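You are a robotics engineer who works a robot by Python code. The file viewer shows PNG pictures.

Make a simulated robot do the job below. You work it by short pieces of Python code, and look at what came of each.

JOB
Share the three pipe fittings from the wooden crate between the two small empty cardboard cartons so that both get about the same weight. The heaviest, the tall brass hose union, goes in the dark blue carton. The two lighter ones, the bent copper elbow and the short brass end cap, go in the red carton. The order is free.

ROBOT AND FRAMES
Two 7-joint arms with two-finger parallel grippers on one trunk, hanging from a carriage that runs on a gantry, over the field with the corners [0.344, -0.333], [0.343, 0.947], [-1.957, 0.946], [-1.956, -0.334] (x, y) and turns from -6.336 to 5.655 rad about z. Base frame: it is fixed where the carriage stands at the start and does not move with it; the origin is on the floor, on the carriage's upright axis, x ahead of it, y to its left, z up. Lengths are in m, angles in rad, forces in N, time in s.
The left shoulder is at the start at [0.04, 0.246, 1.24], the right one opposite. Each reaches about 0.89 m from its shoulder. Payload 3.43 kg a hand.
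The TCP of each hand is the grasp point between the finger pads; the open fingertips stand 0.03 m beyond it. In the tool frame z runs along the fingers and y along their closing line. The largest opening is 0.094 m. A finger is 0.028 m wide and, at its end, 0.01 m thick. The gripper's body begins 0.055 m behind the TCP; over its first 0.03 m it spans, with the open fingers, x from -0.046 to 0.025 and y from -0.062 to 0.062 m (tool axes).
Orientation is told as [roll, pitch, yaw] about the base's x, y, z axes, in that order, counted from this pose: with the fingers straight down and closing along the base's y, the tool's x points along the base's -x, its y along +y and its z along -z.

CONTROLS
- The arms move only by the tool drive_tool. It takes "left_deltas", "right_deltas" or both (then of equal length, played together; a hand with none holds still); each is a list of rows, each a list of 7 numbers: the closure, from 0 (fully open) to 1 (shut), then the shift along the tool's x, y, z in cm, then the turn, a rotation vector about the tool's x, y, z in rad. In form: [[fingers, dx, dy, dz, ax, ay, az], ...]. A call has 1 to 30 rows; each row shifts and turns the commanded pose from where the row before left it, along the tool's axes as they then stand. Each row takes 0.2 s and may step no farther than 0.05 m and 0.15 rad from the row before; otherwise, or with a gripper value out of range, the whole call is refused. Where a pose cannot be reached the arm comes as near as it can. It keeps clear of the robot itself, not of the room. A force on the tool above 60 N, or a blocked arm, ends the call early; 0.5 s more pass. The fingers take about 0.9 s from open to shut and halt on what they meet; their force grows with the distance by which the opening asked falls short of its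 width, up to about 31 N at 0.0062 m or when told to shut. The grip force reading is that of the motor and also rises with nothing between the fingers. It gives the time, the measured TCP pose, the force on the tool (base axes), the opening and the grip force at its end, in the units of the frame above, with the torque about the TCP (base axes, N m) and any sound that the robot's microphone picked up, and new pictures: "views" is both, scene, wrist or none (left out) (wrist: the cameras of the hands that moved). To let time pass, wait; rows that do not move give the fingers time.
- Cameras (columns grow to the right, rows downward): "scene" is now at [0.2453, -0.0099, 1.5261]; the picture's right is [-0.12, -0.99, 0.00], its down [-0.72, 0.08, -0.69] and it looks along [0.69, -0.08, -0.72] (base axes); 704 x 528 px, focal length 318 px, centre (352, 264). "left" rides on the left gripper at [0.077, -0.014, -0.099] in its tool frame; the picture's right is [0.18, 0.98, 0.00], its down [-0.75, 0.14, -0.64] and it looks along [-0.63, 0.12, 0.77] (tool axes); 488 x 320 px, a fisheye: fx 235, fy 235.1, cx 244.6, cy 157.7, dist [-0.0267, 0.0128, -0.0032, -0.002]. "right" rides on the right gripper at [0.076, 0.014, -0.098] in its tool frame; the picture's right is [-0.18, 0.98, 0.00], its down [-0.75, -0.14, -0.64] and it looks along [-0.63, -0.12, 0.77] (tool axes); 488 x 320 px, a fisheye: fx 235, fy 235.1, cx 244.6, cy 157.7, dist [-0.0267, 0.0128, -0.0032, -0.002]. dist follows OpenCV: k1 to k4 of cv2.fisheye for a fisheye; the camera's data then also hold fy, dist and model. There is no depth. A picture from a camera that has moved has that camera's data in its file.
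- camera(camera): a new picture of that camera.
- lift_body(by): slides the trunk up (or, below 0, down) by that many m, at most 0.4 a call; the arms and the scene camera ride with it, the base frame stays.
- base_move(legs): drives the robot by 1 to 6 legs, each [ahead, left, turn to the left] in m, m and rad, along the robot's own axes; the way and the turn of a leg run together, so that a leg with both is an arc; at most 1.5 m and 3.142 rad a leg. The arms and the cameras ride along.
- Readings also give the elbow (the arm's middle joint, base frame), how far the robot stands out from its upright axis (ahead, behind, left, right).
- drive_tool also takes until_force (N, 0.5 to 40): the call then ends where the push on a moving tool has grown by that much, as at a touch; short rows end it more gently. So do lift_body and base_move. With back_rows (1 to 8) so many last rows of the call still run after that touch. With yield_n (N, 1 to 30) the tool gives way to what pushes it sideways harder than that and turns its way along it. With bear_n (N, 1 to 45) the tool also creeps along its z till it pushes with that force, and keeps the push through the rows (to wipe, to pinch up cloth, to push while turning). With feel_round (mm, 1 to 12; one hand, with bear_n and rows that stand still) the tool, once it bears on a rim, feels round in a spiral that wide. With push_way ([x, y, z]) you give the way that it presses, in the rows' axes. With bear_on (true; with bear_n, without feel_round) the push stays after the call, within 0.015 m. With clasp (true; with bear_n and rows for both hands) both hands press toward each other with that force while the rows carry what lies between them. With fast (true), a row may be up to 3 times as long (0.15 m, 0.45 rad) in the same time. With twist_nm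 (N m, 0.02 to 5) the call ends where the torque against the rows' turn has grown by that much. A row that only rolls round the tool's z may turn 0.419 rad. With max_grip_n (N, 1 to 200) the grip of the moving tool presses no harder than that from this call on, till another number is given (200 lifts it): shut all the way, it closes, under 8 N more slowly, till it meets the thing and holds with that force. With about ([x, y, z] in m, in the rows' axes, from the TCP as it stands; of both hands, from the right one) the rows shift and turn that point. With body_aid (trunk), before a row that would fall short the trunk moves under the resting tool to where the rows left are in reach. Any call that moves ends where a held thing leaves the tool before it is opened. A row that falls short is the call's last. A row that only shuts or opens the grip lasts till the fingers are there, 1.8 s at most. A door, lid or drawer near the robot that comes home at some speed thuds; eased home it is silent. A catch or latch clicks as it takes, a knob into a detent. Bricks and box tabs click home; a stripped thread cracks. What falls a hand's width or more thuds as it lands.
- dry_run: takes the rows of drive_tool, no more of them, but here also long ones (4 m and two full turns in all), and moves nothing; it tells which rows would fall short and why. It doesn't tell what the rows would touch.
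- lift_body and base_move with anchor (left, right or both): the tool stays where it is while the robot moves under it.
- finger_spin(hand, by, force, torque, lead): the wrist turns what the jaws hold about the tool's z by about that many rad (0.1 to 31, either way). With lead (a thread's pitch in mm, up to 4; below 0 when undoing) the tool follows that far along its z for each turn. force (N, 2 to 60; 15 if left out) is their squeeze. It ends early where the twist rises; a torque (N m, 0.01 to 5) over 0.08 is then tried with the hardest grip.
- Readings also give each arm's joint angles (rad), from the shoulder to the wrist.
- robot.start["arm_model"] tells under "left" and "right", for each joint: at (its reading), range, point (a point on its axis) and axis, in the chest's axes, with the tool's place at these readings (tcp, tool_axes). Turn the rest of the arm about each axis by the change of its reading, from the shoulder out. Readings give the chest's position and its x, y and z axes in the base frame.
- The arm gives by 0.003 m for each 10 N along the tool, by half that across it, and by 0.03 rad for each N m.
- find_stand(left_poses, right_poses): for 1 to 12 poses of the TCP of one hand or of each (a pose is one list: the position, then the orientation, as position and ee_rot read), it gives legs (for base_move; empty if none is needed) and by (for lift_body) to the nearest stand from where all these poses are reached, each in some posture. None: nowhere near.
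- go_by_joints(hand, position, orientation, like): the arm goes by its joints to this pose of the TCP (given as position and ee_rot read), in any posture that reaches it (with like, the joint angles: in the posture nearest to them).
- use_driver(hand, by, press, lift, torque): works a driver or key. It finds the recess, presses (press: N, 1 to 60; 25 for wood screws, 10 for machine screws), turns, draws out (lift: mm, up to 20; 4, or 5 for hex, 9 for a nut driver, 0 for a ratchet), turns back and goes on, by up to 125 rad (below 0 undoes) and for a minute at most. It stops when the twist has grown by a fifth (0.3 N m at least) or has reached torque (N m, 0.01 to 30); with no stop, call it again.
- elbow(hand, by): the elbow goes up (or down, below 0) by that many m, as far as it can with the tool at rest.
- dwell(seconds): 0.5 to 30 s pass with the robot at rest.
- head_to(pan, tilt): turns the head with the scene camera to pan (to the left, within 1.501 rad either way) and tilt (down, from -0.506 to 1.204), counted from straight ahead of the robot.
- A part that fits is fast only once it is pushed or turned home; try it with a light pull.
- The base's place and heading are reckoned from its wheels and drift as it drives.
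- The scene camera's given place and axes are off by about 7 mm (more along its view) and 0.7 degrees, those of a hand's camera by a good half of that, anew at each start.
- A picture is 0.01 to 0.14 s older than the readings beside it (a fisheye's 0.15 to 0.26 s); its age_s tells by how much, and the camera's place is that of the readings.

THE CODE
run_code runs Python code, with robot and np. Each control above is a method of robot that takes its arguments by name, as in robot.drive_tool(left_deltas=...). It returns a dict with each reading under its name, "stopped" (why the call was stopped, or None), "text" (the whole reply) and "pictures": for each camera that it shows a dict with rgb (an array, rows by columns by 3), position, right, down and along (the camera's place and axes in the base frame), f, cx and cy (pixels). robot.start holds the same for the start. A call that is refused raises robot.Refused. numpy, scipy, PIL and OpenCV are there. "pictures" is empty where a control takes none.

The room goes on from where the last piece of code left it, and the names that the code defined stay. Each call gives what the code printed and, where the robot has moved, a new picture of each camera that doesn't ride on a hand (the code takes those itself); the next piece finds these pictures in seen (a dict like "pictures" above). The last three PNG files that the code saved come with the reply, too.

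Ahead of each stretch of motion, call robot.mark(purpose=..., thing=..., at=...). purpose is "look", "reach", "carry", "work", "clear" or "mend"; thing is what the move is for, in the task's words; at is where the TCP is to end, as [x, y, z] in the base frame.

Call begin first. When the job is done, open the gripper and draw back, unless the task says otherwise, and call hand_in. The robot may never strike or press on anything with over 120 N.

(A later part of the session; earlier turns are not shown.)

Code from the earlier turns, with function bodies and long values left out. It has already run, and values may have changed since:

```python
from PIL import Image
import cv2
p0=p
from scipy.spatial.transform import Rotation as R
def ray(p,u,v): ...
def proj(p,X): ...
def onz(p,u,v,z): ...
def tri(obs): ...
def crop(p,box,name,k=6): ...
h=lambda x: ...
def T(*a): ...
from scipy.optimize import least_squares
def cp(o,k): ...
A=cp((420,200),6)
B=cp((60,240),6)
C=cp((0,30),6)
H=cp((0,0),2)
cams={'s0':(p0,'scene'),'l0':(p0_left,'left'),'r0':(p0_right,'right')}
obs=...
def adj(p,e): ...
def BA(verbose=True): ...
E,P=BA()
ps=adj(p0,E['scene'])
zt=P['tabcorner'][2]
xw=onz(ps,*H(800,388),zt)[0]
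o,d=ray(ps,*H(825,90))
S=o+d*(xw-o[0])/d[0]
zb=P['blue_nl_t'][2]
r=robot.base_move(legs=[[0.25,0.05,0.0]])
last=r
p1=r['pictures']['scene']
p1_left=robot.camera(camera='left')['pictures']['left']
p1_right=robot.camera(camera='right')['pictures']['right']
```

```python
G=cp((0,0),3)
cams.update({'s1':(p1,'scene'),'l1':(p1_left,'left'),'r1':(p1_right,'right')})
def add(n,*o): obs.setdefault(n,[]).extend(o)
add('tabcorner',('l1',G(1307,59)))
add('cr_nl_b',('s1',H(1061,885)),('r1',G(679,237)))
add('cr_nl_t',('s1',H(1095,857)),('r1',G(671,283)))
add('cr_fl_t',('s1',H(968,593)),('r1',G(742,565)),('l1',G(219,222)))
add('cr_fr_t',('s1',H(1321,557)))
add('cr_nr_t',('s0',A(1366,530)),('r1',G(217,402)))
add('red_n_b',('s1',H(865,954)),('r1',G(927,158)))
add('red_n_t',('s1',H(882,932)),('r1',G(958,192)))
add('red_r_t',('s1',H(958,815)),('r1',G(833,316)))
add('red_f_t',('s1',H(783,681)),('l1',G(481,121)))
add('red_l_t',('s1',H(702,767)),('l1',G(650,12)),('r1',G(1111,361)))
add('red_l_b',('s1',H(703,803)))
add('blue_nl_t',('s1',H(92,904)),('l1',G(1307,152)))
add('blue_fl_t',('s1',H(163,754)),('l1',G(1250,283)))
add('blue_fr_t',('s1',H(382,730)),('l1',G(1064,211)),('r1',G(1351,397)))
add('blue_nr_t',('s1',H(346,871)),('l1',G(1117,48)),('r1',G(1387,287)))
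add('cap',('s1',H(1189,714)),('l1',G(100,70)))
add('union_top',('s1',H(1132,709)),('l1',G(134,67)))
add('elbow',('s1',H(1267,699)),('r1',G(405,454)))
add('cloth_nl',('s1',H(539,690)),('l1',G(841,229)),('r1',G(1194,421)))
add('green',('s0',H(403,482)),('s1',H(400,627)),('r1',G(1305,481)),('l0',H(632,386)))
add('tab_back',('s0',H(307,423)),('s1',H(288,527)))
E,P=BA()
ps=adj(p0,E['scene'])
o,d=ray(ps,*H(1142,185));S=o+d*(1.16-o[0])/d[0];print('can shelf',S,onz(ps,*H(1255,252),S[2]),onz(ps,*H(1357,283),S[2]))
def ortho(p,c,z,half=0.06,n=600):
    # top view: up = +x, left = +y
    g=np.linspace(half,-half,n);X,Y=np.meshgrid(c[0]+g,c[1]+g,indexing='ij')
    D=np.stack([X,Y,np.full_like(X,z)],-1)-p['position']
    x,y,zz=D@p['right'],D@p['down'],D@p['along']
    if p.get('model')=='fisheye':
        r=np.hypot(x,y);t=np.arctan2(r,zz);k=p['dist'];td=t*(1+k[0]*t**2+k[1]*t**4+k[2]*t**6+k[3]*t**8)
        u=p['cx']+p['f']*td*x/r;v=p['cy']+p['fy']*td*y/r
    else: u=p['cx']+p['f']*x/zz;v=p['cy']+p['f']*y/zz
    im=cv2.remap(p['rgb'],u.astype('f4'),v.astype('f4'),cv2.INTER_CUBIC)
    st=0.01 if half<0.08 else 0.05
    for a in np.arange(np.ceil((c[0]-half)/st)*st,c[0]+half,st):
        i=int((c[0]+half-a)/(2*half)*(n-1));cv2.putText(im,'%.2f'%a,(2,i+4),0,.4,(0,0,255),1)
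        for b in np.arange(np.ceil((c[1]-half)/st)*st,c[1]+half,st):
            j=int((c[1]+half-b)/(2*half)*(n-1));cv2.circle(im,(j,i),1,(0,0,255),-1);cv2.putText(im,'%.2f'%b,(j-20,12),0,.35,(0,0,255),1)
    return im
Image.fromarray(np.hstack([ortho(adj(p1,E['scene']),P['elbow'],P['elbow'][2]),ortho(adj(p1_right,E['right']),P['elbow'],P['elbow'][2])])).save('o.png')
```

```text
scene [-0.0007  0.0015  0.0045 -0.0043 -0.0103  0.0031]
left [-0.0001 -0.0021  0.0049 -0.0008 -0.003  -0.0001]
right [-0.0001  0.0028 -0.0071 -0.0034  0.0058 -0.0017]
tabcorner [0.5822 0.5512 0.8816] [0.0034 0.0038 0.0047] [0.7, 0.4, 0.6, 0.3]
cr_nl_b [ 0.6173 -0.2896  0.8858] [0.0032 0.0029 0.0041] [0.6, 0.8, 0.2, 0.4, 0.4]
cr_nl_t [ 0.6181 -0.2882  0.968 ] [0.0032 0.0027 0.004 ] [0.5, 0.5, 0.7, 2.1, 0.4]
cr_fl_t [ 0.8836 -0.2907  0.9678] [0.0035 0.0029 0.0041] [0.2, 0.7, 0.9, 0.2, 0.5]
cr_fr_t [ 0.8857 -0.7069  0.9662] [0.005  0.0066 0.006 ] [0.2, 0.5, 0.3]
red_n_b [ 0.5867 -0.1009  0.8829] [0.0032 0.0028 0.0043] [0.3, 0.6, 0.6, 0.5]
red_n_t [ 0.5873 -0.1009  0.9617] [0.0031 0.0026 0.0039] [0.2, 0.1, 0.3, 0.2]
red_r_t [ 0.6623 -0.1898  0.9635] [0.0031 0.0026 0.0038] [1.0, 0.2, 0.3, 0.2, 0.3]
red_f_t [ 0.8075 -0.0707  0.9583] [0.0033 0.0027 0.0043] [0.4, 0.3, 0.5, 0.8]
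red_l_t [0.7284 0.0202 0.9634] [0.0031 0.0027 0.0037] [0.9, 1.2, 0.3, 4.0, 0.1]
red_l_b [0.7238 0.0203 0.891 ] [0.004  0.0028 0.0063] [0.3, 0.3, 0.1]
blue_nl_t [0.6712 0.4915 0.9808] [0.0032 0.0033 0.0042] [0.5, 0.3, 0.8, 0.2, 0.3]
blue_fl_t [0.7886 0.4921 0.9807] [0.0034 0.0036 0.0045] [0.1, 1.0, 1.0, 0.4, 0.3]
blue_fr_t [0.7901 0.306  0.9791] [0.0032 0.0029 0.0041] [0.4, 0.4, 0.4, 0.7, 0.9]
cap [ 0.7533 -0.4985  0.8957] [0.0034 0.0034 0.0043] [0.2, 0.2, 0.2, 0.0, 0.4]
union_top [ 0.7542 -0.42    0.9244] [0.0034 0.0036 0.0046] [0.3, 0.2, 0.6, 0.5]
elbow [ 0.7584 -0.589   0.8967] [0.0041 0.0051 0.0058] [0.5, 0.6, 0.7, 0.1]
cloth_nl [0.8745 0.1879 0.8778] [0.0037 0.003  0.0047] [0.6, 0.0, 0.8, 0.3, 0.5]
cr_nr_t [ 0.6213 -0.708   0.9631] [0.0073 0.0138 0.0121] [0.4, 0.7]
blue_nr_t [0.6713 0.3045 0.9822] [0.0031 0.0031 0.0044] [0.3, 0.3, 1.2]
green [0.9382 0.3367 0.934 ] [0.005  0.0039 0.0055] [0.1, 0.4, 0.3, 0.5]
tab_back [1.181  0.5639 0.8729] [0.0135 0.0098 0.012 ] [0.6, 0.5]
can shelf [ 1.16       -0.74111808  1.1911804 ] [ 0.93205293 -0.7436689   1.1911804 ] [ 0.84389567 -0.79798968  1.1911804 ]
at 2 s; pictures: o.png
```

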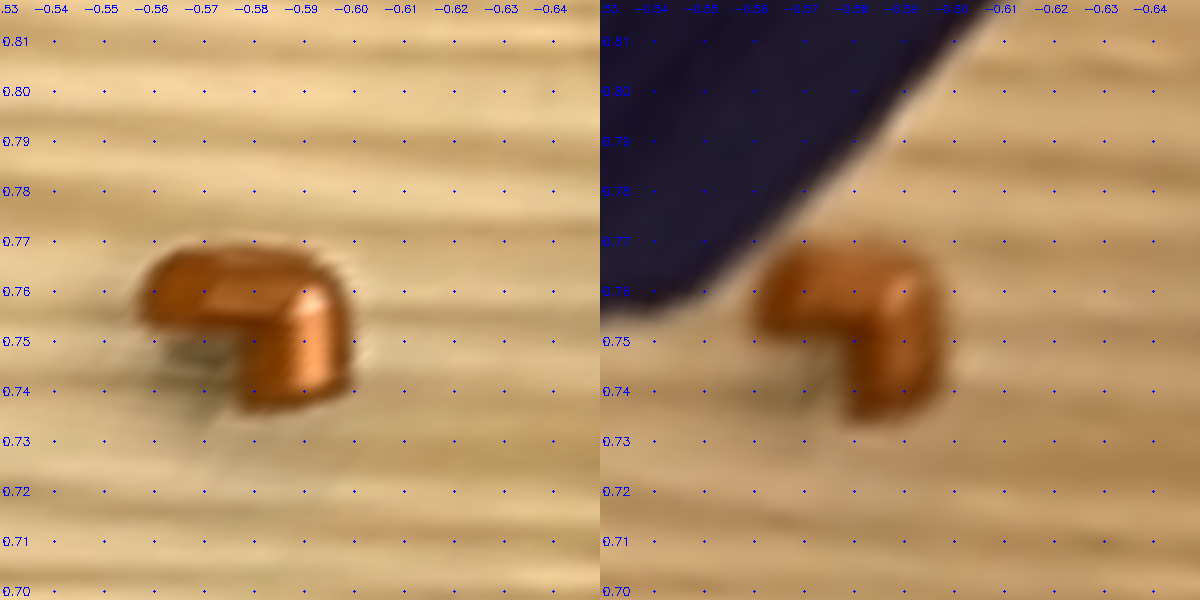

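```python
from scipy.interpolate import PchipInterpolator
R0=np.diag([-1.,1,-1])
def Rot(rpy): return R.from_euler('xyz',rpy).as_matrix()@R0
def cl(w): return float(np.clip(1-w/0.094,0,1))
def bez(pts,n=400):
    pts=np.array(pts,float);t=np.linspace(0,1,n)[:,None,None];Q=np.repeat(pts[None],n,0)
    while Q.shape[1]>1: Q=(1-t)*Q[:,:-1]+t*Q[:,1:]
    return Q[:,0]
def plan(ctrl,yaw,g0,g1,vmax=0.04,nmin=2,start=None,tw=(0,1),gw=(0,1)):
    p=np.array(last['right_position']) if start is None else np.array(start[0])
    Ra=Rot(last['right_ee_rot']) if start is None else Rot(start[1])
    Rb=Rot([0,0,yaw]);c=bez([p]+list(ctrl));s=np.r_[0,np.cumsum(np.linalg.norm(np.diff(c,axis=0),axis=1))]
    rv=R.from_matrix(Ra.T@Rb).as_rotvec()
    for n in range(nmin,31):
        t=(np.arange(n)+.5)/n;v=np.minimum(1,np.minimum(t,1-t)/0.25+0.1);u=np.cumsum(v)/v.sum()
        pp=np.stack([np.interp(u*s[-1],s,c[:,k]) for k in range(3)],1)
        ur=np.clip((u-tw[0])/(tw[1]-tw[0]),0,1);ug=np.clip((u-gw[0])/(gw[1]-gw[0]),0,1)
        rows=[];q=p;Rq=Ra
        for i in range(n):
            Rn=Ra@R.from_rotvec(rv*ur[i]).as_matrix()
            rows.append([float(g0+(g1-g0)*ug[i])]+list(map(float,100*Rq.T@(pp[i]-q)))+list(map(float,R.from_matrix(Rq.T@Rn).as_rotvec())))
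            q=pp[i];Rq=Rn
        a=np.array(rows)
        if np.linalg.norm(a[:,1:4],axis=1).max()<=vmax*100 and np.linalg.norm(a[:,4:],axis=1).max()<=0.13: break
    return rows,pp
def show(r):
    print({k:r.get(k) for k in ['stopped','clock','right_position','right_ee_rot','right_contact_force','right_width','right_grip_force','right_joint angles','right_elbow','chest position']})
    for l in r['text'].split('\n'):
        if not l.startswith(('clock','left_','right_','trunk','robot x','stands','chest','head')): print('  >',l)
def drive(rows,**k):
    global last
    last=robot.drive_tool(right_deltas=rows,**k);show(last);return last
rows,pp=plan([[0.72,-0.54,1.16],[0.754,-0.58,1.0]],0,0,cl(0.06),vmax=0.045)
d=robot.dry_run(right_deltas=rows);print(d['text'])
# later poses
r2,_=plan([[0.7,-0.1,1.04]],-0.9,0,0,vmax=0.2,start=([0.754,-0.58,1.0],[0,0,0]))
print(len(rows),len(r2),robot.dry_run(right_deltas=rows+r2+[[0,0,0,12,0,0,0]])['text'])
print(robot.dry_run(right_deltas=rows+[[0,0,0,8,0,0,0]])['text'])
```

```text
every row is in reach
15 9 right hand would fall short: row 21, 22, 23, 24, 25 (row 21: joint 1, 5, 7 at its end (1 is at the shoulder); short by 0.032 m and 0.07 rad; another posture of the arm reaches the last pose; with body_aid the robot looks for a place from which the rows are in reach)
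every row is in reach
at 2 s; pictures: scene
```

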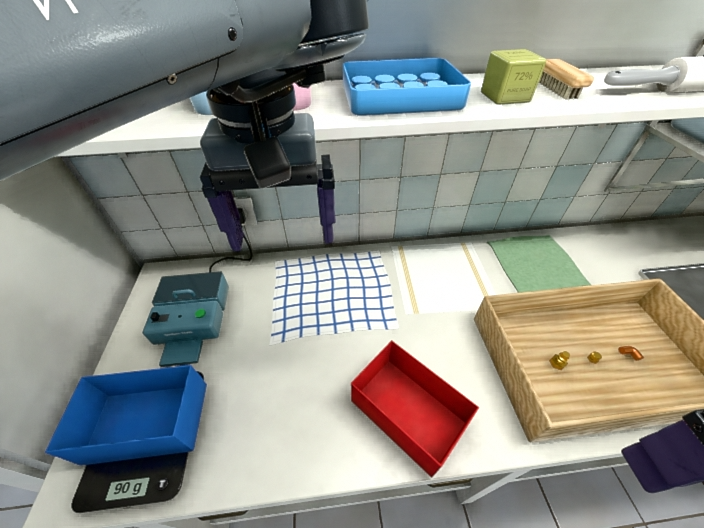

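```python
def chain(poses):
    p=np.array(last['right_position']);Ra=Rot(last['right_ee_rot']);rows=[]
    for q,y in poses:
        Rb=Rot([0,0,y]);rows.append([0.3]+list(map(float,100*Ra.T@(np.array(q)-p)))+list(map(float,R.from_matrix(Ra.T@Rb).as_rotvec())));p=np.array(q);Ra=Rb
    return robot.dry_run(right_deltas=rows)['text']
for y0,y1 in [(0,-0.3),(0,0),(0,0.66),(1.57,1.57),(1.57,2.23)]:
    print(y0,y1,chain([([0.754,-0.58,1.0],y0),([0.754,-0.58,0.92],y0),([0.754,-0.58,1.04],y0),([0.72,-0.07,1.04],y1),([0.72,-0.07,0.915],y1),([0.72,-0.07,1.04],y1),([0.754,-0.5,1.04],y0),([0.754,-0.5,0.92],y0),([0.754,-0.5,1.04],y0),([0.675,-0.10,1.04],y1),([0.675,-0.10,0.915],y1)]))
```

```text
0 -0.3 right hand would fall short: row 4, 5, 6, 7, 10, 11 (row 4: joint 1, 2, 7 at its end (1 is at the shoulder); short by 0.065 m and 0.052 rad; another posture of the arm reaches the last pose; with body_aid the robot looks for a place from which the rows are in reach)
0 0 right hand would fall short: row 4, 5, 6, 11 (row 4: joint 1, 2 at its end (1 is at the shoulder); short by 0.049 m and 0.0 rad; another posture of the arm reaches the last pose; with body_aid the robot looks for a place from which the rows are in reach)
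0 0.66 right hand would fall short: row 4, 5, 6, 11 (row 4: joint 1, 2 at its end (1 is at the shoulder); short by 0.049 m and 0.052 rad; another posture of the arm reaches the last pose; with body_aid the robot looks for a place from which the rows are in reach)
1.57 1.57 right hand would fall short: row 4, 5, 6, 11 (row 4: joint 1, 2 at its end (1 is at the shoulder); short by 0.049 m and 0.0 rad; another posture of the arm reaches the last pose; with body_aid the robot looks for a place from which the rows are in reach)
1.57 2.23 right hand would fall short: row 4, 5, 6, 11 (row 4: joint 1, 2 at its end (1 is at the shoulder); short by 0.049 m and 0.052 rad; another posture of the arm reaches the last pose; with body_aid the robot looks for a place from which the rows are in reach)
at 2 s; pictures: scene
```

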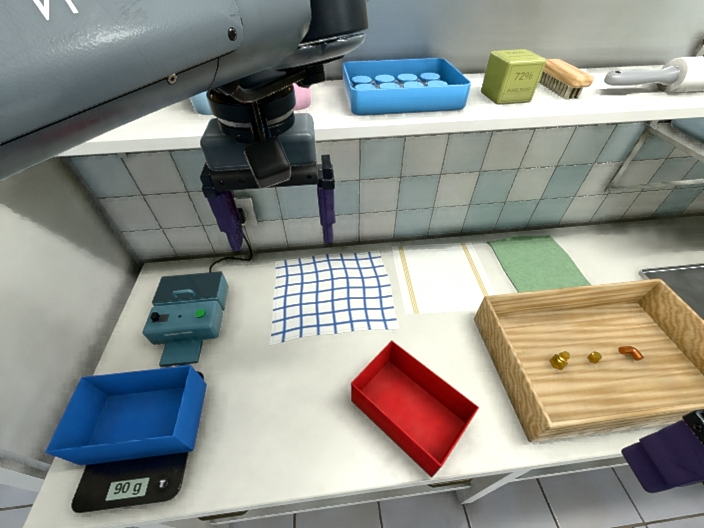

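```python
am=robot.start['arm_model']['right']
rng=np.array(am['range'])
def fk(q,chest=None):
    chest=np.array(last['chest position']) if chest is None else np.array(chest)
    M=np.eye(3);t=np.zeros(3);pts=[]
    for i in range(7):
        a=np.array(am['axis'][i]);a=a/np.linalg.norm(a);pt=np.array(am['point'][i]);pts.append(M@pt+t+chest)
        Ri=R.from_rotvec(a*(q[i]-am['at'][i])).as_matrix()
        t=t+M@(pt-Ri@pt);M=M@Ri
    return M@np.array(am['tcp'])+t+chest,M@np.array(am['tool_axes']).T,np.array(pts)
def ik(p,yaw,q0,chest=None,w=0.003):
    Rb=Rot([0,0,yaw])
    def f(q):
        x,M,_=fk(q,chest);return np.r_[(x-p)*3,R.from_matrix(M@Rb.T).as_rotvec(),w*(q-q0)]
    s=least_squares(f,np.clip(q0,rng[:,0]+.06,rng[:,1]-.06),bounds=(rng[:,0]+.05,rng[:,1]-.05))
    return s.x,np.linalg.norm(s.fun[:6])
qn=np.array(last['right_joint angles'])
print(fk(qn)[0])
np.set_printoptions(suppress=True,linewidth=160)
rs=np.random.RandomState(0)
for tgt in ([0.754,-0.58,1.0],[0.72,-0.07,1.04],[0.72,-0.07,0.915]):
    print(tgt);out=[]
    for i in range(40):
        q,e=ik(np.array(tgt),0,qn if i==0 else rs.uniform(rng[:,0],rng[:,1]))
        if e<0.003: out.append(np.r_[q,fk(q)[2][3]])
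    for o in sorted(out,key=lambda o:o[0]): print(o.round(2))
```

```text
[ 0.52098796 -0.23097125  1.27390005]
[0.754, -0.58, 1.0]
[-1.1   2.19  0.64  0.96 -1.28  0.52  1.53  0.49 -0.46  1.31]
[-0.91  2.33  0.12  1.13 -0.84  0.77  1.86  0.49 -0.44  1.36]
[-0.9   2.35  0.07  1.15 -0.78  0.79  1.9   0.49 -0.44  1.37]
[-0.89  2.37  0.02  1.16 -0.71  0.81  1.95  0.5  -0.43  1.37]
[-0.88  2.38 -0.01  1.17 -0.67  0.82  1.98  0.5  -0.43  1.37]
[ 1.83  0.35  1.97  0.93  1.32  0.48 -2.87  0.59 -0.34  1.31]
[ 1.89  0.36  2.06  0.99  1.21  0.58 -2.95  0.58 -0.34  1.32]
[ 1.92  0.99 -2.22  0.88 -1.42  0.37  1.43  0.49 -0.47  1.29]
[ 1.92  0.99 -2.22  0.88 -1.42  0.37  1.43  0.49 -0.47  1.29]
[ 1.92  0.99 -2.22  0.88 -1.42  0.37  1.43  0.49 -0.47  1.29]
[ 1.99  0.97 -2.39  0.92 -1.34  0.46  1.49  0.49 -0.46  1.3 ]
[ 2.09  0.42  2.38  1.16  0.7   0.81  2.95  0.56 -0.36  1.37]
[ 2.09  0.42  2.38  1.16  0.7   0.81  2.95  0.56 -0.36  1.37]
[ 2.1   0.42  2.38  1.16  0.7   0.81  2.95  0.56 -0.36  1.37]
[ 2.1   0.42  2.38  1.16  0.7   0.81  2.95  0.56 -0.36  1.37]
[ 2.17  0.47  2.52  1.21  0.44  0.86  2.76  0.54 -0.37  1.38]
[ 2.17  0.47  2.52  1.21  0.44  0.86  2.76  0.54 -0.37  1.38]
[ 2.17  0.47  2.52  1.21  0.44  0.86  2.76  0.54 -0.37  1.38]
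[ 2.17  0.47  2.52  1.21  0.44  0.86  2.76  0.54 -0.37  1.38]
[ 2.17  0.47  2.52  1.21  0.44  0.86  2.76  0.54 -0.37  1.38]
[ 2.17  0.47  2.52  1.21  0.44  0.86  2.76  0.54 -0.37  1.38]
[ 2.17  0.47  2.52  1.21  0.44  0.86  2.76  0.54 -0.37  1.38]
[0.72, -0.07, 1.04]
[ 1.91  0.47 -1.82  1.8  -1.42  0.28  2.88  0.59 -0.32  1.34]
[ 1.91  0.47 -1.82  1.8  -1.42  0.28  2.88  0.59 -0.32  1.34]
[ 2.    0.45 -1.94  1.82 -1.31  0.33  2.91  0.58 -0.32  1.36]
[ 2.1   0.41 -2.08  1.84 -1.18  0.4   2.95  0.57 -0.31  1.39]
[0.72, -0.07, 0.915]
[ 1.55  0.48 -1.72  1.71 -1.42 -0.04  2.8   0.6  -0.33  1.23]
[ 1.55  0.48 -1.72  1.71 -1.42 -0.04  2.8   0.6  -0.32  1.23]
[ 1.55  0.48 -1.72  1.71 -1.42 -0.04  2.8   0.6  -0.32  1.23]
[ 1.55  0.48 -1.72  1.71 -1.42 -0.04  2.8   0.6  -0.32  1.23]
[ 1.55  0.48 -1.72  1.71 -1.42 -0.04  2.8   0.6  -0.32  1.23]
[ 1.72  0.44 -1.96  1.74 -1.23  0.08  2.86  0.6  -0.31  1.27]
at 2 s; pictures: none, as the robot has not moved
```

```python
tgt=np.array([0.745,-0.575,1.06])
qb,e=ik(tgt,0,np.array([2.0,0.97,-2.3,0.92,-1.3,0.46,1.49]));print(qb.round(3),e)
for t in np.linspace(0,1,11):
    x,M,pts=fk(qn+(qb-qn)*t);a=fk(qn)[0];u=(tgt-a)/np.linalg.norm(tgt-a)
    print(round(t,1),x.round(3),M[:,2].round(2),'elbow',pts[3].round(2),'wrist',pts[5].round(2),'off',np.linalg.norm(np.cross(x-a,u)).round(3))
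```

```text
[ 2.183  0.953 -2.508  0.984 -1.416  0.511  1.479] 7.005088489192297e-06
0.0 [ 0.521 -0.231  1.274] [ 0.  0. -1.] elbow [ 0.28 -0.42  1.49] wrist [ 0.52 -0.23  1.46] off 0.0
0.1 [ 0.547 -0.291  1.289] [ 0.11  0.22 -0.97] elbow [ 0.25 -0.46  1.45] wrist [ 0.53 -0.33  1.47] off 0.045
0.2 [ 0.568 -0.354  1.279] [ 0.22  0.4  -0.89] elbow [ 0.23 -0.49  1.4 ] wrist [ 0.53 -0.43  1.45] off 0.07
0.3 [ 0.59  -0.404  1.243] [ 0.28  0.53 -0.8 ] elbow [ 0.23 -0.52  1.34] wrist [ 0.54 -0.51  1.39] off 0.068
0.4 [ 0.618 -0.433  1.189] [ 0.3   0.62 -0.72] elbow [ 0.26 -0.53  1.3 ] wrist [ 0.56 -0.55  1.33] off 0.04
0.5 [ 0.649 -0.44   1.126] [ 0.27  0.68 -0.68] elbow [ 0.29 -0.54  1.26] wrist [ 0.6  -0.57  1.26] off 0.019
0.6 [ 0.679 -0.434  1.068] [ 0.21  0.69 -0.7 ] elbow [ 0.34 -0.53  1.24] wrist [ 0.64 -0.56  1.2 ] off 0.068
0.7 [ 0.705 -0.432  1.022] [ 0.13  0.63 -0.76] elbow [ 0.38 -0.52  1.24] wrist [ 0.68 -0.55  1.17] off 0.109
0.8 [ 0.725 -0.449  0.997] [ 0.05  0.5  -0.86] elbow [ 0.43 -0.51  1.26] wrist [ 0.71 -0.55  1.16] off 0.121
0.9 [ 0.74  -0.498  1.005] [ 0.01  0.29 -0.96] elbow [ 0.46 -0.49  1.29] wrist [ 0.74 -0.55  1.19] off 0.088
1.0 [ 0.745 -0.575  1.06 ] [ 0. -0. -1.] elbow [ 0.47 -0.46  1.34] wrist [ 0.74 -0.57  1.25] off 0.0
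at 2 s; pictures: none, as the robot has not moved
```

```python
robot.mark(purpose='reach',thing='bent copper elbow',at=[0.754,-0.58,0.922])
try:
    last=robot.go_by_joints(hand='right',position=[0.745,-0.575,1.05],orientation=[0,0,0],like=[2.14,0.95,-2.46,0.98,-1.40,0.5,1.48])
    show(last)
    p2_right=robot.camera(camera='right')['pictures']['right']
    Image.fromarray(p2_right['rgb']).resize((1464,960),Image.LANCZOS).save('right.png')
except robot.Refused as e: print('refused',e)
```

```text
{'stopped': None, 'clock': 7.7, 'right_position': [0.7454, -0.5756, 1.0501], 'right_ee_rot': [0.003, -0.002, -0.003], 'right_contact_force': [-1.0, 0.7, -0.4], 'right_width': 0.094, 'right_grip_force': 0.0, 'right_joint angles': [2.149, 0.958, -2.477, 0.976, -1.408, 0.497, 1.478], 'right_elbow': [0.4747, -0.4641, 1.3335], 'chest position': [0.2468, 0.0494, 1.2391]}
at 8 s; pictures: scene, right.png
```

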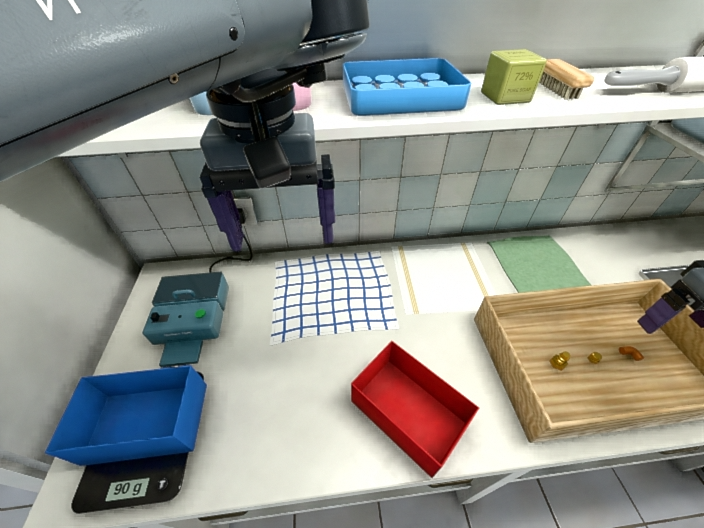

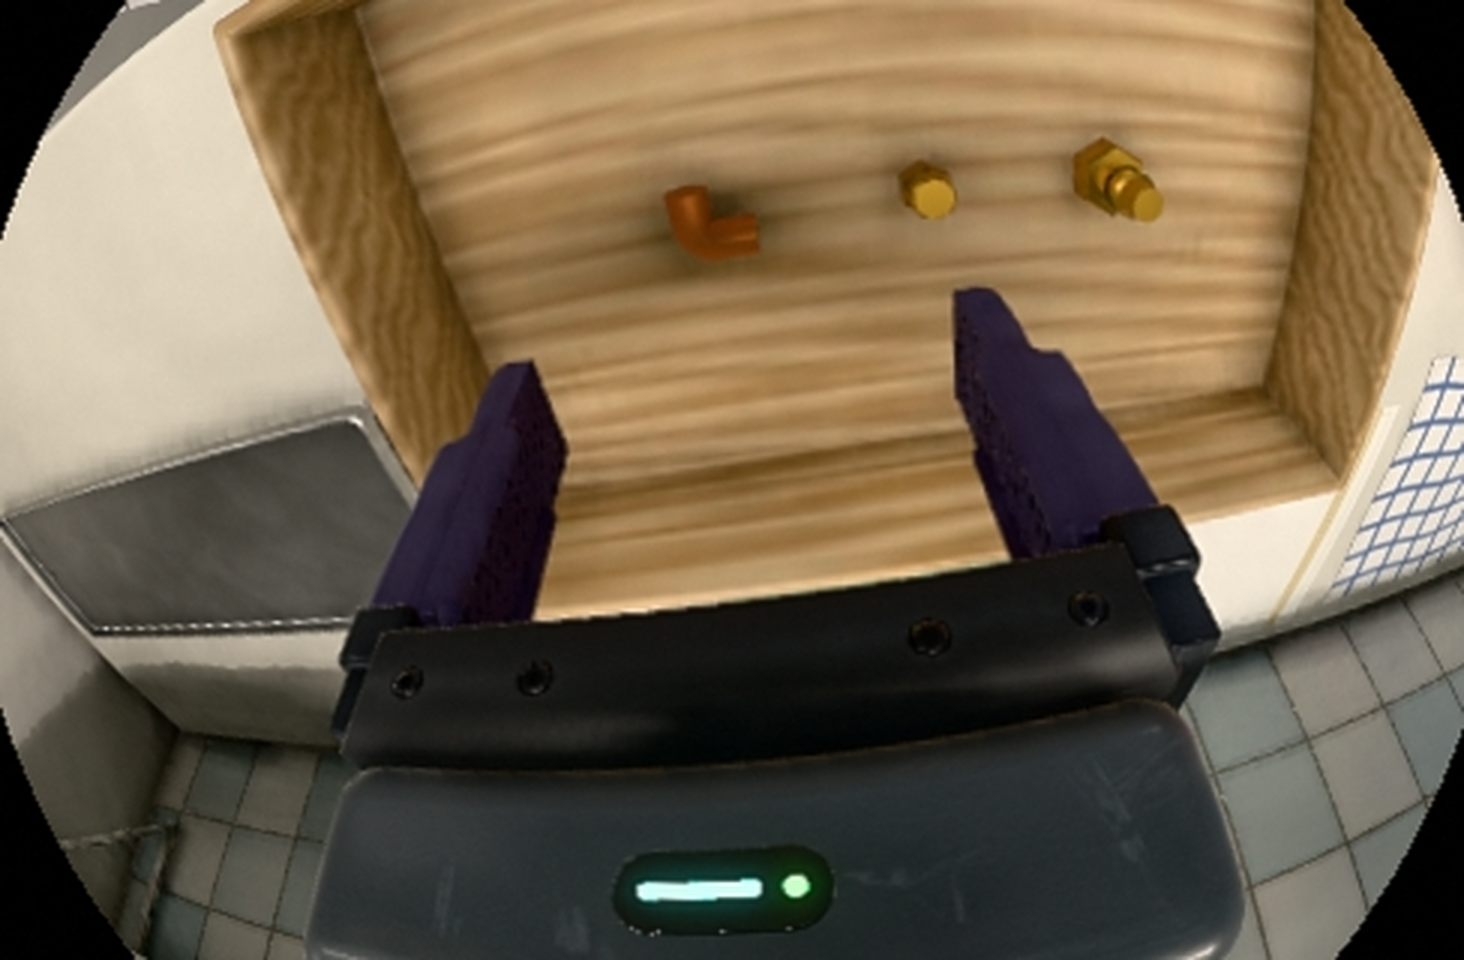

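```python
cams['r2']=(p2_right,'right')
add('cr_nr_t',('r2',G(214,30)))
add('cr_fl_t',('r2',G(1345,488)))
add('cap',('r2',G(928,190)))
add('union_top',('r2',G(1146,206)))
add('elbow',('r2',G(702,241)))
add('cr_fl_in',('r2',G(1266,390)),('r1',G(713,503)))
E,P=BA()
pr=adj(p2_right,E['right'])
Rt=Rot(last['right_ee_rot']);pt=np.array(last['right_position'])
for x in (.014,-.014):
    for y in (.047,-.047):
        X=pt+Rt@[x,y,.03];print(x,y,(proj(p2_right,X)*3+1).round(),(proj(pr,X)*3+1).round())
crop(p2_right,(200,30,400,110),'a.png',7)
Image.fromarray(np.hstack([ortho(pr,[.753,-.58],P['elbow'][2],.04,480),ortho(pr,P['cap'],P['cap'][2],.04,480),ortho(pr,P['union_top'],P['cap'][2],.04,480)])).save('o.png')
crop(p2_right,(140,80,360,190),'b.png',6)
```

```text
scene [-0.001   0.0009  0.0045 -0.0015 -0.0084 -0.0008]
left [-0.0005 -0.0009  0.0048 -0.0018 -0.0053 -0.004 ]
right [-0.0001  0.0011 -0.0077 -0.0127  0.0037 -0.0051]
tabcorner [0.5833 0.549  0.8803] [0.0033 0.0036 0.0046] [0.6, 0.4, 0.6, 0.2]
cr_nl_b [ 0.6194 -0.2914  0.8889] [0.003  0.0027 0.0039] [0.6, 0.8, 0.2, 0.4, 0.3]
cr_nl_t [ 0.6199 -0.2896  0.9708] [0.003  0.0025 0.0038] [0.5, 0.5, 0.7, 2.0, 0.4]
cr_fl_t [ 0.8862 -0.2924  0.9704] [0.003  0.0024 0.0032] [0.2, 0.7, 0.8, 0.2, 0.5, 0.1]
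cr_fr_t [ 0.8883 -0.7079  0.9712] [0.0049 0.0064 0.0056] [0.2, 0.5, 0.3]
red_n_b [ 0.5888 -0.1033  0.884 ] [0.003  0.0024 0.0042] [0.3, 0.6, 0.6, 0.6]
red_n_t [ 0.5892 -0.1029  0.9628] [0.003  0.0023 0.0038] [0.3, 0.1, 0.4, 0.4]
red_r_t [ 0.664  -0.1914  0.966 ] [0.003  0.0024 0.0037] [1.0, 0.3, 0.5, 0.3, 0.2]
red_f_t [ 0.8092 -0.0723  0.9604] [0.0033 0.0024 0.0042] [0.4, 0.3, 0.4, 0.9]
red_l_t [0.7302 0.0184 0.9643] [0.003  0.0024 0.0037] [0.8, 1.2, 0.4, 3.8, 0.2]
red_l_b [0.7255 0.0183 0.8927] [0.004  0.0025 0.0063] [0.3, 0.3, 0.1]
blue_nl_t [0.6722 0.4896 0.9799] [0.0031 0.0031 0.0041] [0.7, 0.2, 0.7, 0.4, 0.3]
blue_fl_t [0.7894 0.4903 0.9803] [0.0034 0.0034 0.0045] [0.3, 1.0, 1.0, 0.3, 0.3]
blue_fr_t [0.7912 0.3042 0.9794] [0.0032 0.0027 0.004 ] [0.4, 0.2, 0.5, 0.6, 1.1]
cap [ 0.7562 -0.5012  0.8985] [0.003  0.0024 0.0034] [0.2, 0.2, 0.6, 0.1, 0.3, 0.3]
union_top [ 0.7566 -0.4215  0.9281] [0.0029 0.0024 0.0033] [0.2, 0.1, 0.7, 0.5, 0.1]
elbow [ 0.762  -0.5905  0.9013] [0.0031 0.0024 0.0038] [0.6, 0.9, 0.7, 0.4, 0.8]
cloth_nl [0.876  0.1859 0.8789] [0.0036 0.0027 0.0047] [0.5, 0.1, 0.8, 0.4, 0.6]
cr_nr_t [ 0.6249 -0.7114  0.9657] [0.003  0.0028 0.0038] [0.5, 0.8, 0.0]
blue_nr_t [0.6727 0.3029 0.9811] [0.0031 0.0029 0.0044] [0.4, 0.2, 1.3]
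green [0.9393 0.335  0.9347] [0.005  0.0037 0.0055] [0.2, 0.5, 0.2, 0.5]
tab_back [1.1816 0.5621 0.8732] [0.0136 0.0097 0.012 ] [0.7, 0.6]
cr_fl_in [ 0.8676 -0.3149  0.9086] [0.0033 0.0028 0.0037] [0.3, 0.5]
0.014 0.047 [948. 273.] [936. 270.]
0.014 -0.047 [507. 347.] [516. 338.]
-0.014 0.047 [950. 387.] [939. 378.]
-0.014 -0.047 [548. 447.] [554. 434.]
at 8 s; pictures: a.png, o.png, b.png
```

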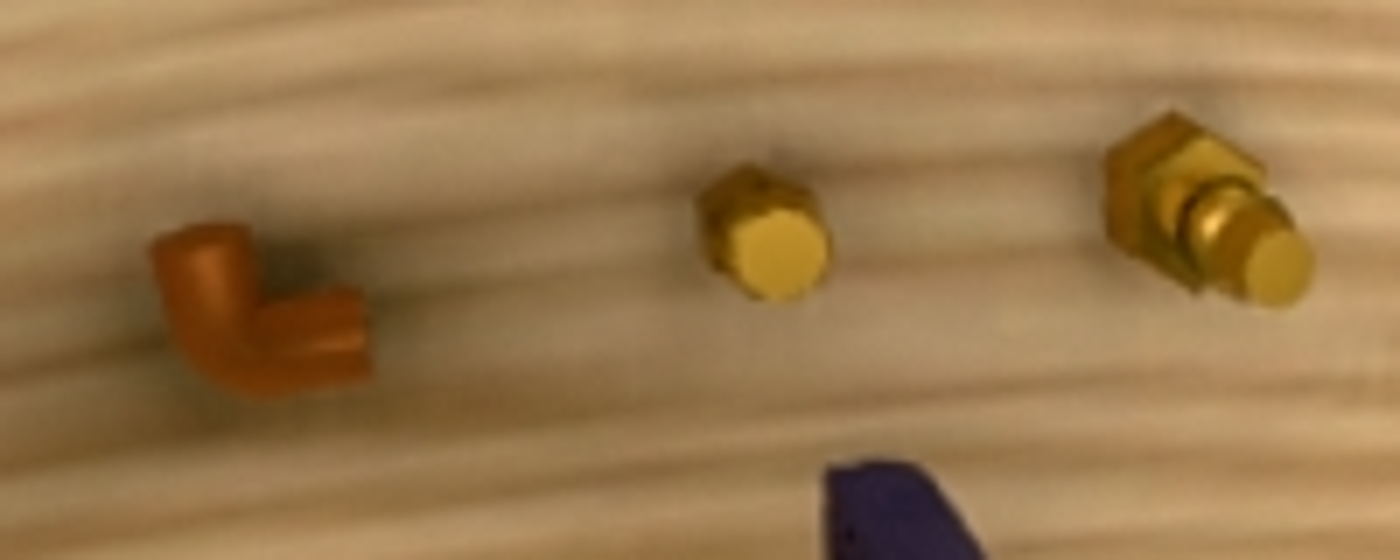

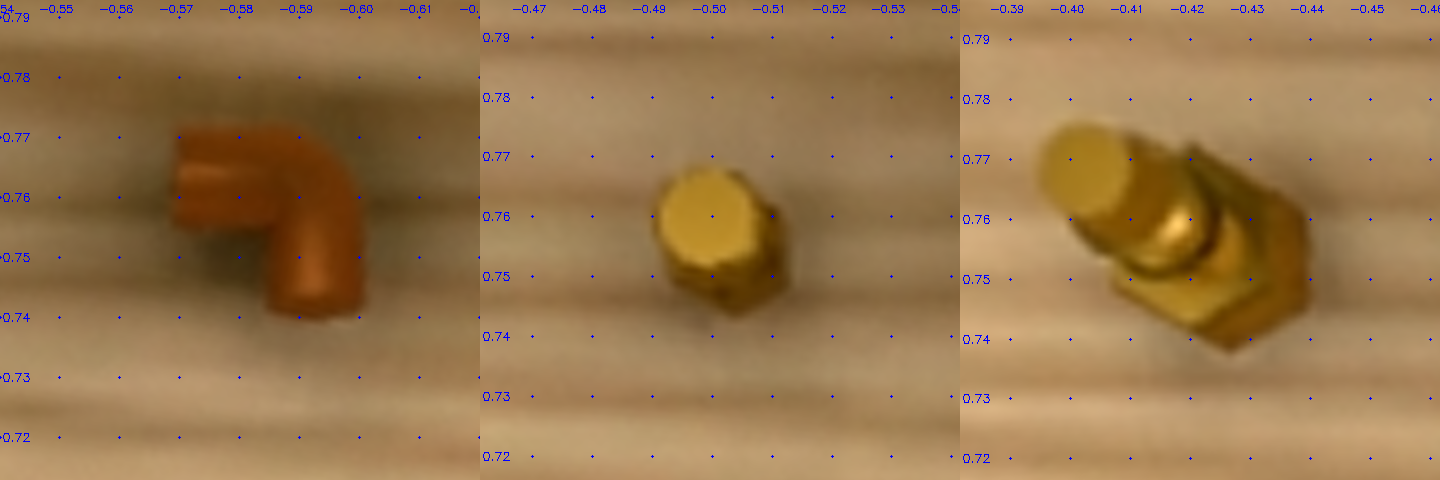

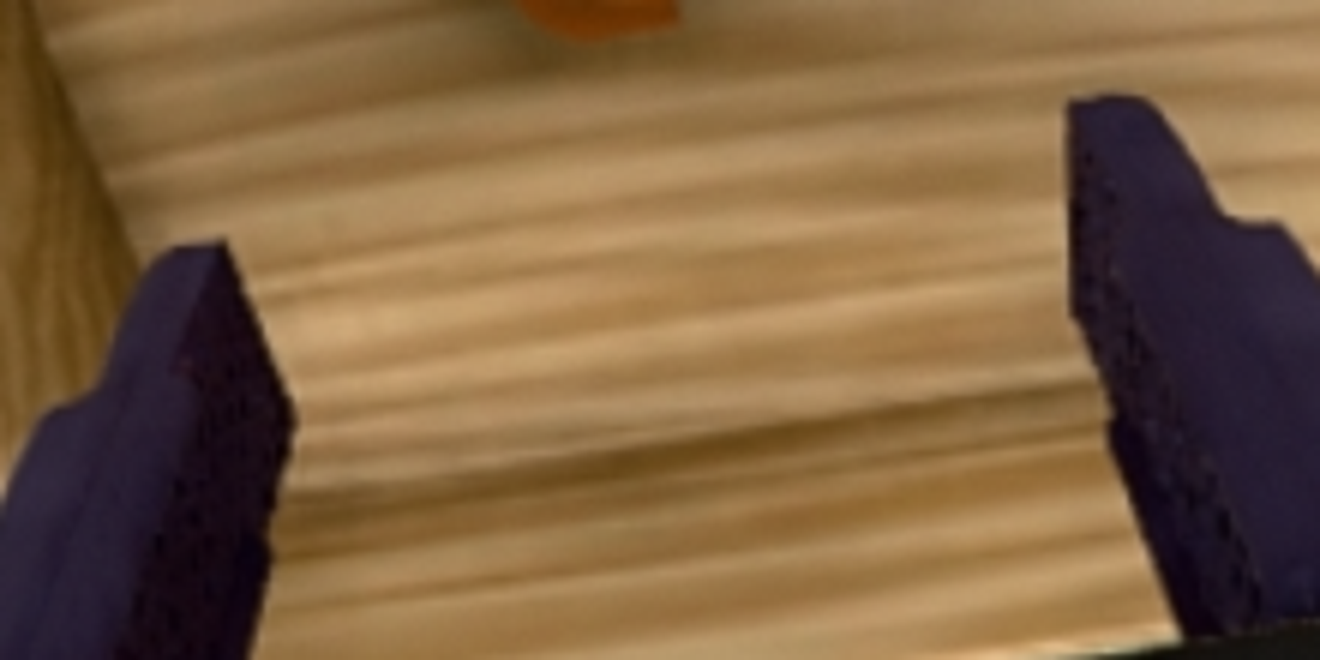

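```python
obs.pop('cr_fl_in')
F=cp((140,80),6)
known=[('r2',pt+Rt@[.014,.047,.03],F(1066,102)),('r2',pt+Rt@[-.014,.047,.03],F(1069,314)),('r2',pt+Rt@[.014,-.047,.03],F(224,240)),('r2',pt+Rt@[-.014,-.047,.03],F(297,415))]
obs['red_l_t']=[o for o in obs['red_l_t'] if o[0]!='l1']
def BA(verbose=True):
    names=list(obs);X0=[tri([(cams[c][0],*uv) for c,uv in obs[n]])[0] for n in names]
    ids=['scene','left','right'];sig={'scene':[.005,.005,.008,.008,.008,.008],'left':[.003,.003,.004,.005,.005,.005],'right':[.003,.003,.004,.005,.005,.005]}
    cn=list(cams);o0=18+3*len(names)
    def f(x):
        E={k:x[6*i:6*i+6] for i,k in enumerate(ids)};r=[E[k]/sig[k] for k in ids]
        cc={}
        for j,c in enumerate(cn):
            e=x[o0+6*j:o0+6*j+6];r.append(e/[.001,.001,.001,.002,.002,.002]);cc[c]=adj(cams[c][0],E[cams[c][1]]+e)
            if c.endswith('0'): cc[c]['position']=cc[c]['position']+[x[-2],x[-1],0]
        r.append(x[-2:]/.003)
        for i,n in enumerate(names):
            for c,uv in obs[n]: r.append((proj(cc[c],x[18+3*i:21+3*i])-uv)/0.6)
        for c,X,uv in known: r.append((proj(adj(cams[c][0],E[cams[c][1]]),X)-uv)/1.0)
        return np.concatenate(r)
    sol=least_squares(f,np.concatenate([np.zeros(18)]+X0+[np.zeros(6*len(cn)+2)]),loss='soft_l1',f_scale=2,x_scale=0.003,max_nfev=30)
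    x=sol.x;sd=np.sqrt(np.diag(np.linalg.inv(sol.jac.T@sol.jac)))
    E={k:x[6*i:6*i+6] for i,k in enumerate(ids)};P={n:x[18+3*i:21+3*i] for i,n in enumerate(names)}
    for k in E: print(k,E[k].round(4))
    print('drift',x[-2:].round(4),'finger res',sol.fun[-8:].round(1))
    for i,n in enumerate(names): print(n,P[n].round(4),sd[18+3*i:21+3*i].round(4))
    return E,P
E,P=BA()
pr=adj(p2_right,E['right'])
Image.fromarray(np.hstack([ortho(pr,[.753,-.58],P['elbow'][2],.04,480),ortho(pr,P['cap'],P['cap'][2],.04,480),ortho(pr,P['union_top'],P['cap'][2]-.007,.04,480)])).save('o.png')
print(chain([([0.756,-0.584,0.92],0),([0.754,-0.58,1.04],0),([0.72,-0.07,1.04],0.3),([0.72,-0.07,0.915],0.3)]))
print(chain([([0.756,-0.584,0.92],0),([0.754,-0.58,1.04],0),([0.72,-0.07,1.04],0.0),([0.72,-0.07,0.915],0.0)]))
```

```text
scene [ 0.0013  0.0021  0.0032 -0.004  -0.0087  0.0015]
left [-0.0004 -0.003   0.0043 -0.0005 -0.0059 -0.0013]
right [-0.0038 -0.0024 -0.0083 -0.009   0.0035 -0.002 ]
drift [-0.0012  0.0001] finger res [-0.2 -0.3 -0.3 -0.3 -0.1 -1.1  0.3  1.4]
tabcorner [0.5814 0.5513 0.8769] [0.0031 0.0055 0.005 ]
cr_nl_b [ 0.6161 -0.2941  0.8838] [0.0018 0.0017 0.0035]
cr_nl_t [ 0.6169 -0.2924  0.9661] [0.0018 0.0015 0.0031]
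cr_fl_t [ 0.8832 -0.2947  0.9672] [0.0019 0.0016 0.0021]
cr_fr_t [ 0.8854 -0.7123  0.9663] [0.0049 0.0069 0.0055]
red_n_b [ 0.5854 -0.1046  0.8807] [0.0019 0.0017 0.0039]
red_n_t [ 0.586  -0.1044  0.9597] [0.0017 0.0016 0.0032]
red_r_t [ 0.6614 -0.1937  0.9614] [0.0019 0.0014 0.003 ]
red_f_t [ 0.8069 -0.0737  0.9568] [0.0026 0.0019 0.0037]
red_l_t [0.7279 0.0163 0.9616] [0.0026 0.002  0.0038]
red_l_b [0.7226 0.0173 0.8896] [0.0035 0.0021 0.0062]
blue_nl_t [0.6704 0.4914 0.9772] [0.003  0.0048 0.0041]
blue_fl_t [0.7883 0.4916 0.9775] [0.0036 0.0051 0.0045]
blue_fr_t [0.7899 0.3047 0.9761] [0.003  0.0035 0.0039]
cap [ 0.7521 -0.5036  0.8946] [0.0017 0.0013 0.0023]
union_top [ 0.7527 -0.4236  0.9248] [0.0016 0.0014 0.002 ]
elbow [ 0.7578 -0.5934  0.8973] [0.0019 0.0015 0.0028]
cloth_nl [0.8744 0.1856 0.8755] [0.0036 0.0029 0.0048]
cr_nr_t [ 0.6198 -0.7138  0.9632] [0.0015 0.0024 0.0028]
blue_nr_t [0.6707 0.3037 0.9784] [0.0025 0.0035 0.0041]
green [0.9388 0.3352 0.9312] [0.0054 0.0046 0.0057]
tab_back [1.1812 0.5626 0.8702] [0.0158 0.0118 0.0131]
every row is in reach
every row is in reach
at 8 s; pictures: scene, o.png
```

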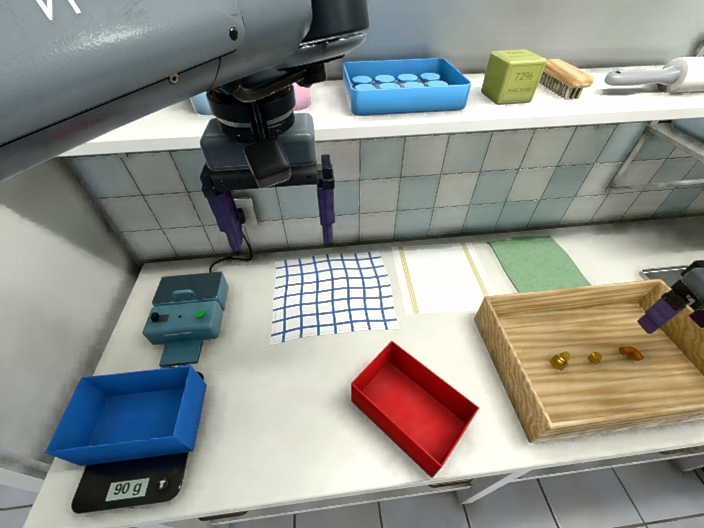

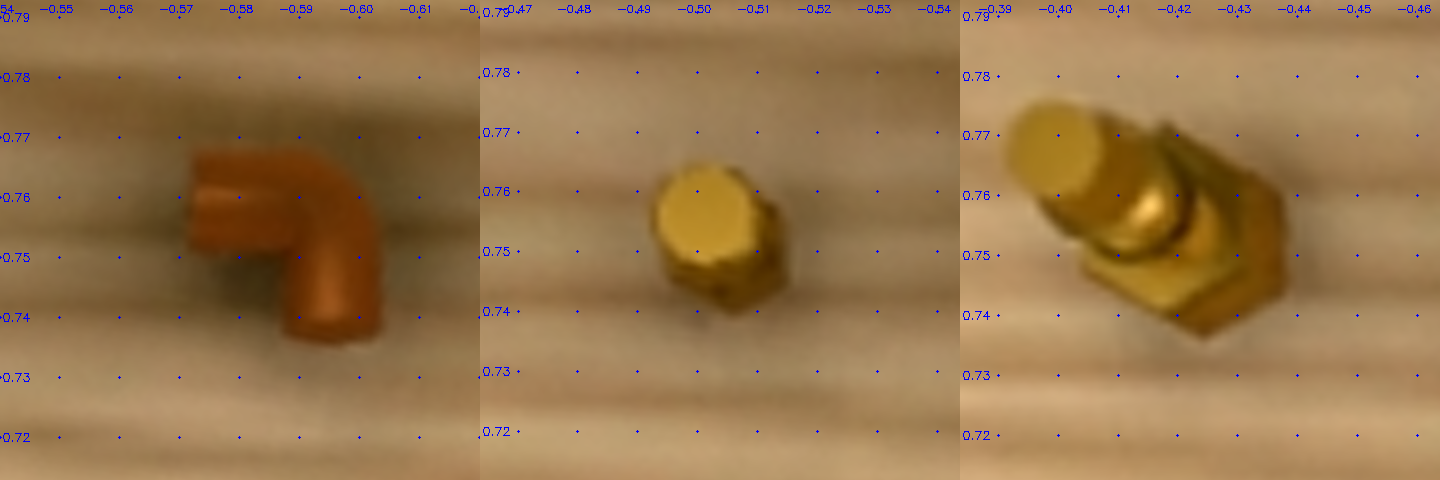

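```python
robot.mark(purpose='reach',thing='bent copper elbow',at=[0.753,-0.588,0.921])
rows,pp=plan([[0.753,-0.588,1.0],[0.753,-0.588,0.938]],-0.02,cl(0.07),cl(0.052),vmax=0.03,gw=(0,.5))
r=drive(rows,views='none')
p3=robot.camera(camera='right')['pictures']['right']
Image.fromarray(p3['rgb']).resize((1464,960),Image.LANCZOS).save('right.png')
Image.fromarray(np.hstack([ortho(pr,[.753,-.588],.896,.04,600),ortho(adj(p3,E['right']),[.753,-.588],.896,.04,600)])).save('o.png')
```

```text
{'stopped': None, 'clock': 9.1, 'right_position': [0.7541, -0.5852, 0.939], 'right_ee_rot': [-0.006, 0.006, -0.019], 'right_contact_force': [-0.3, 0.0, 0.6], 'right_width': 0.0517, 'right_grip_force': 0.1, 'right_joint angles': [1.806, 0.969, -2.293, 0.867, -1.246, 0.431, 1.508], 'right_elbow': [0.4964, -0.4649, 1.2685], 'chest position': [0.2469, 0.0502, 1.2405]}
  > right joints allow a turn about the tool's z of: [1.571, -4.538]
at 9 s; pictures: scene, right.png, o.png
```

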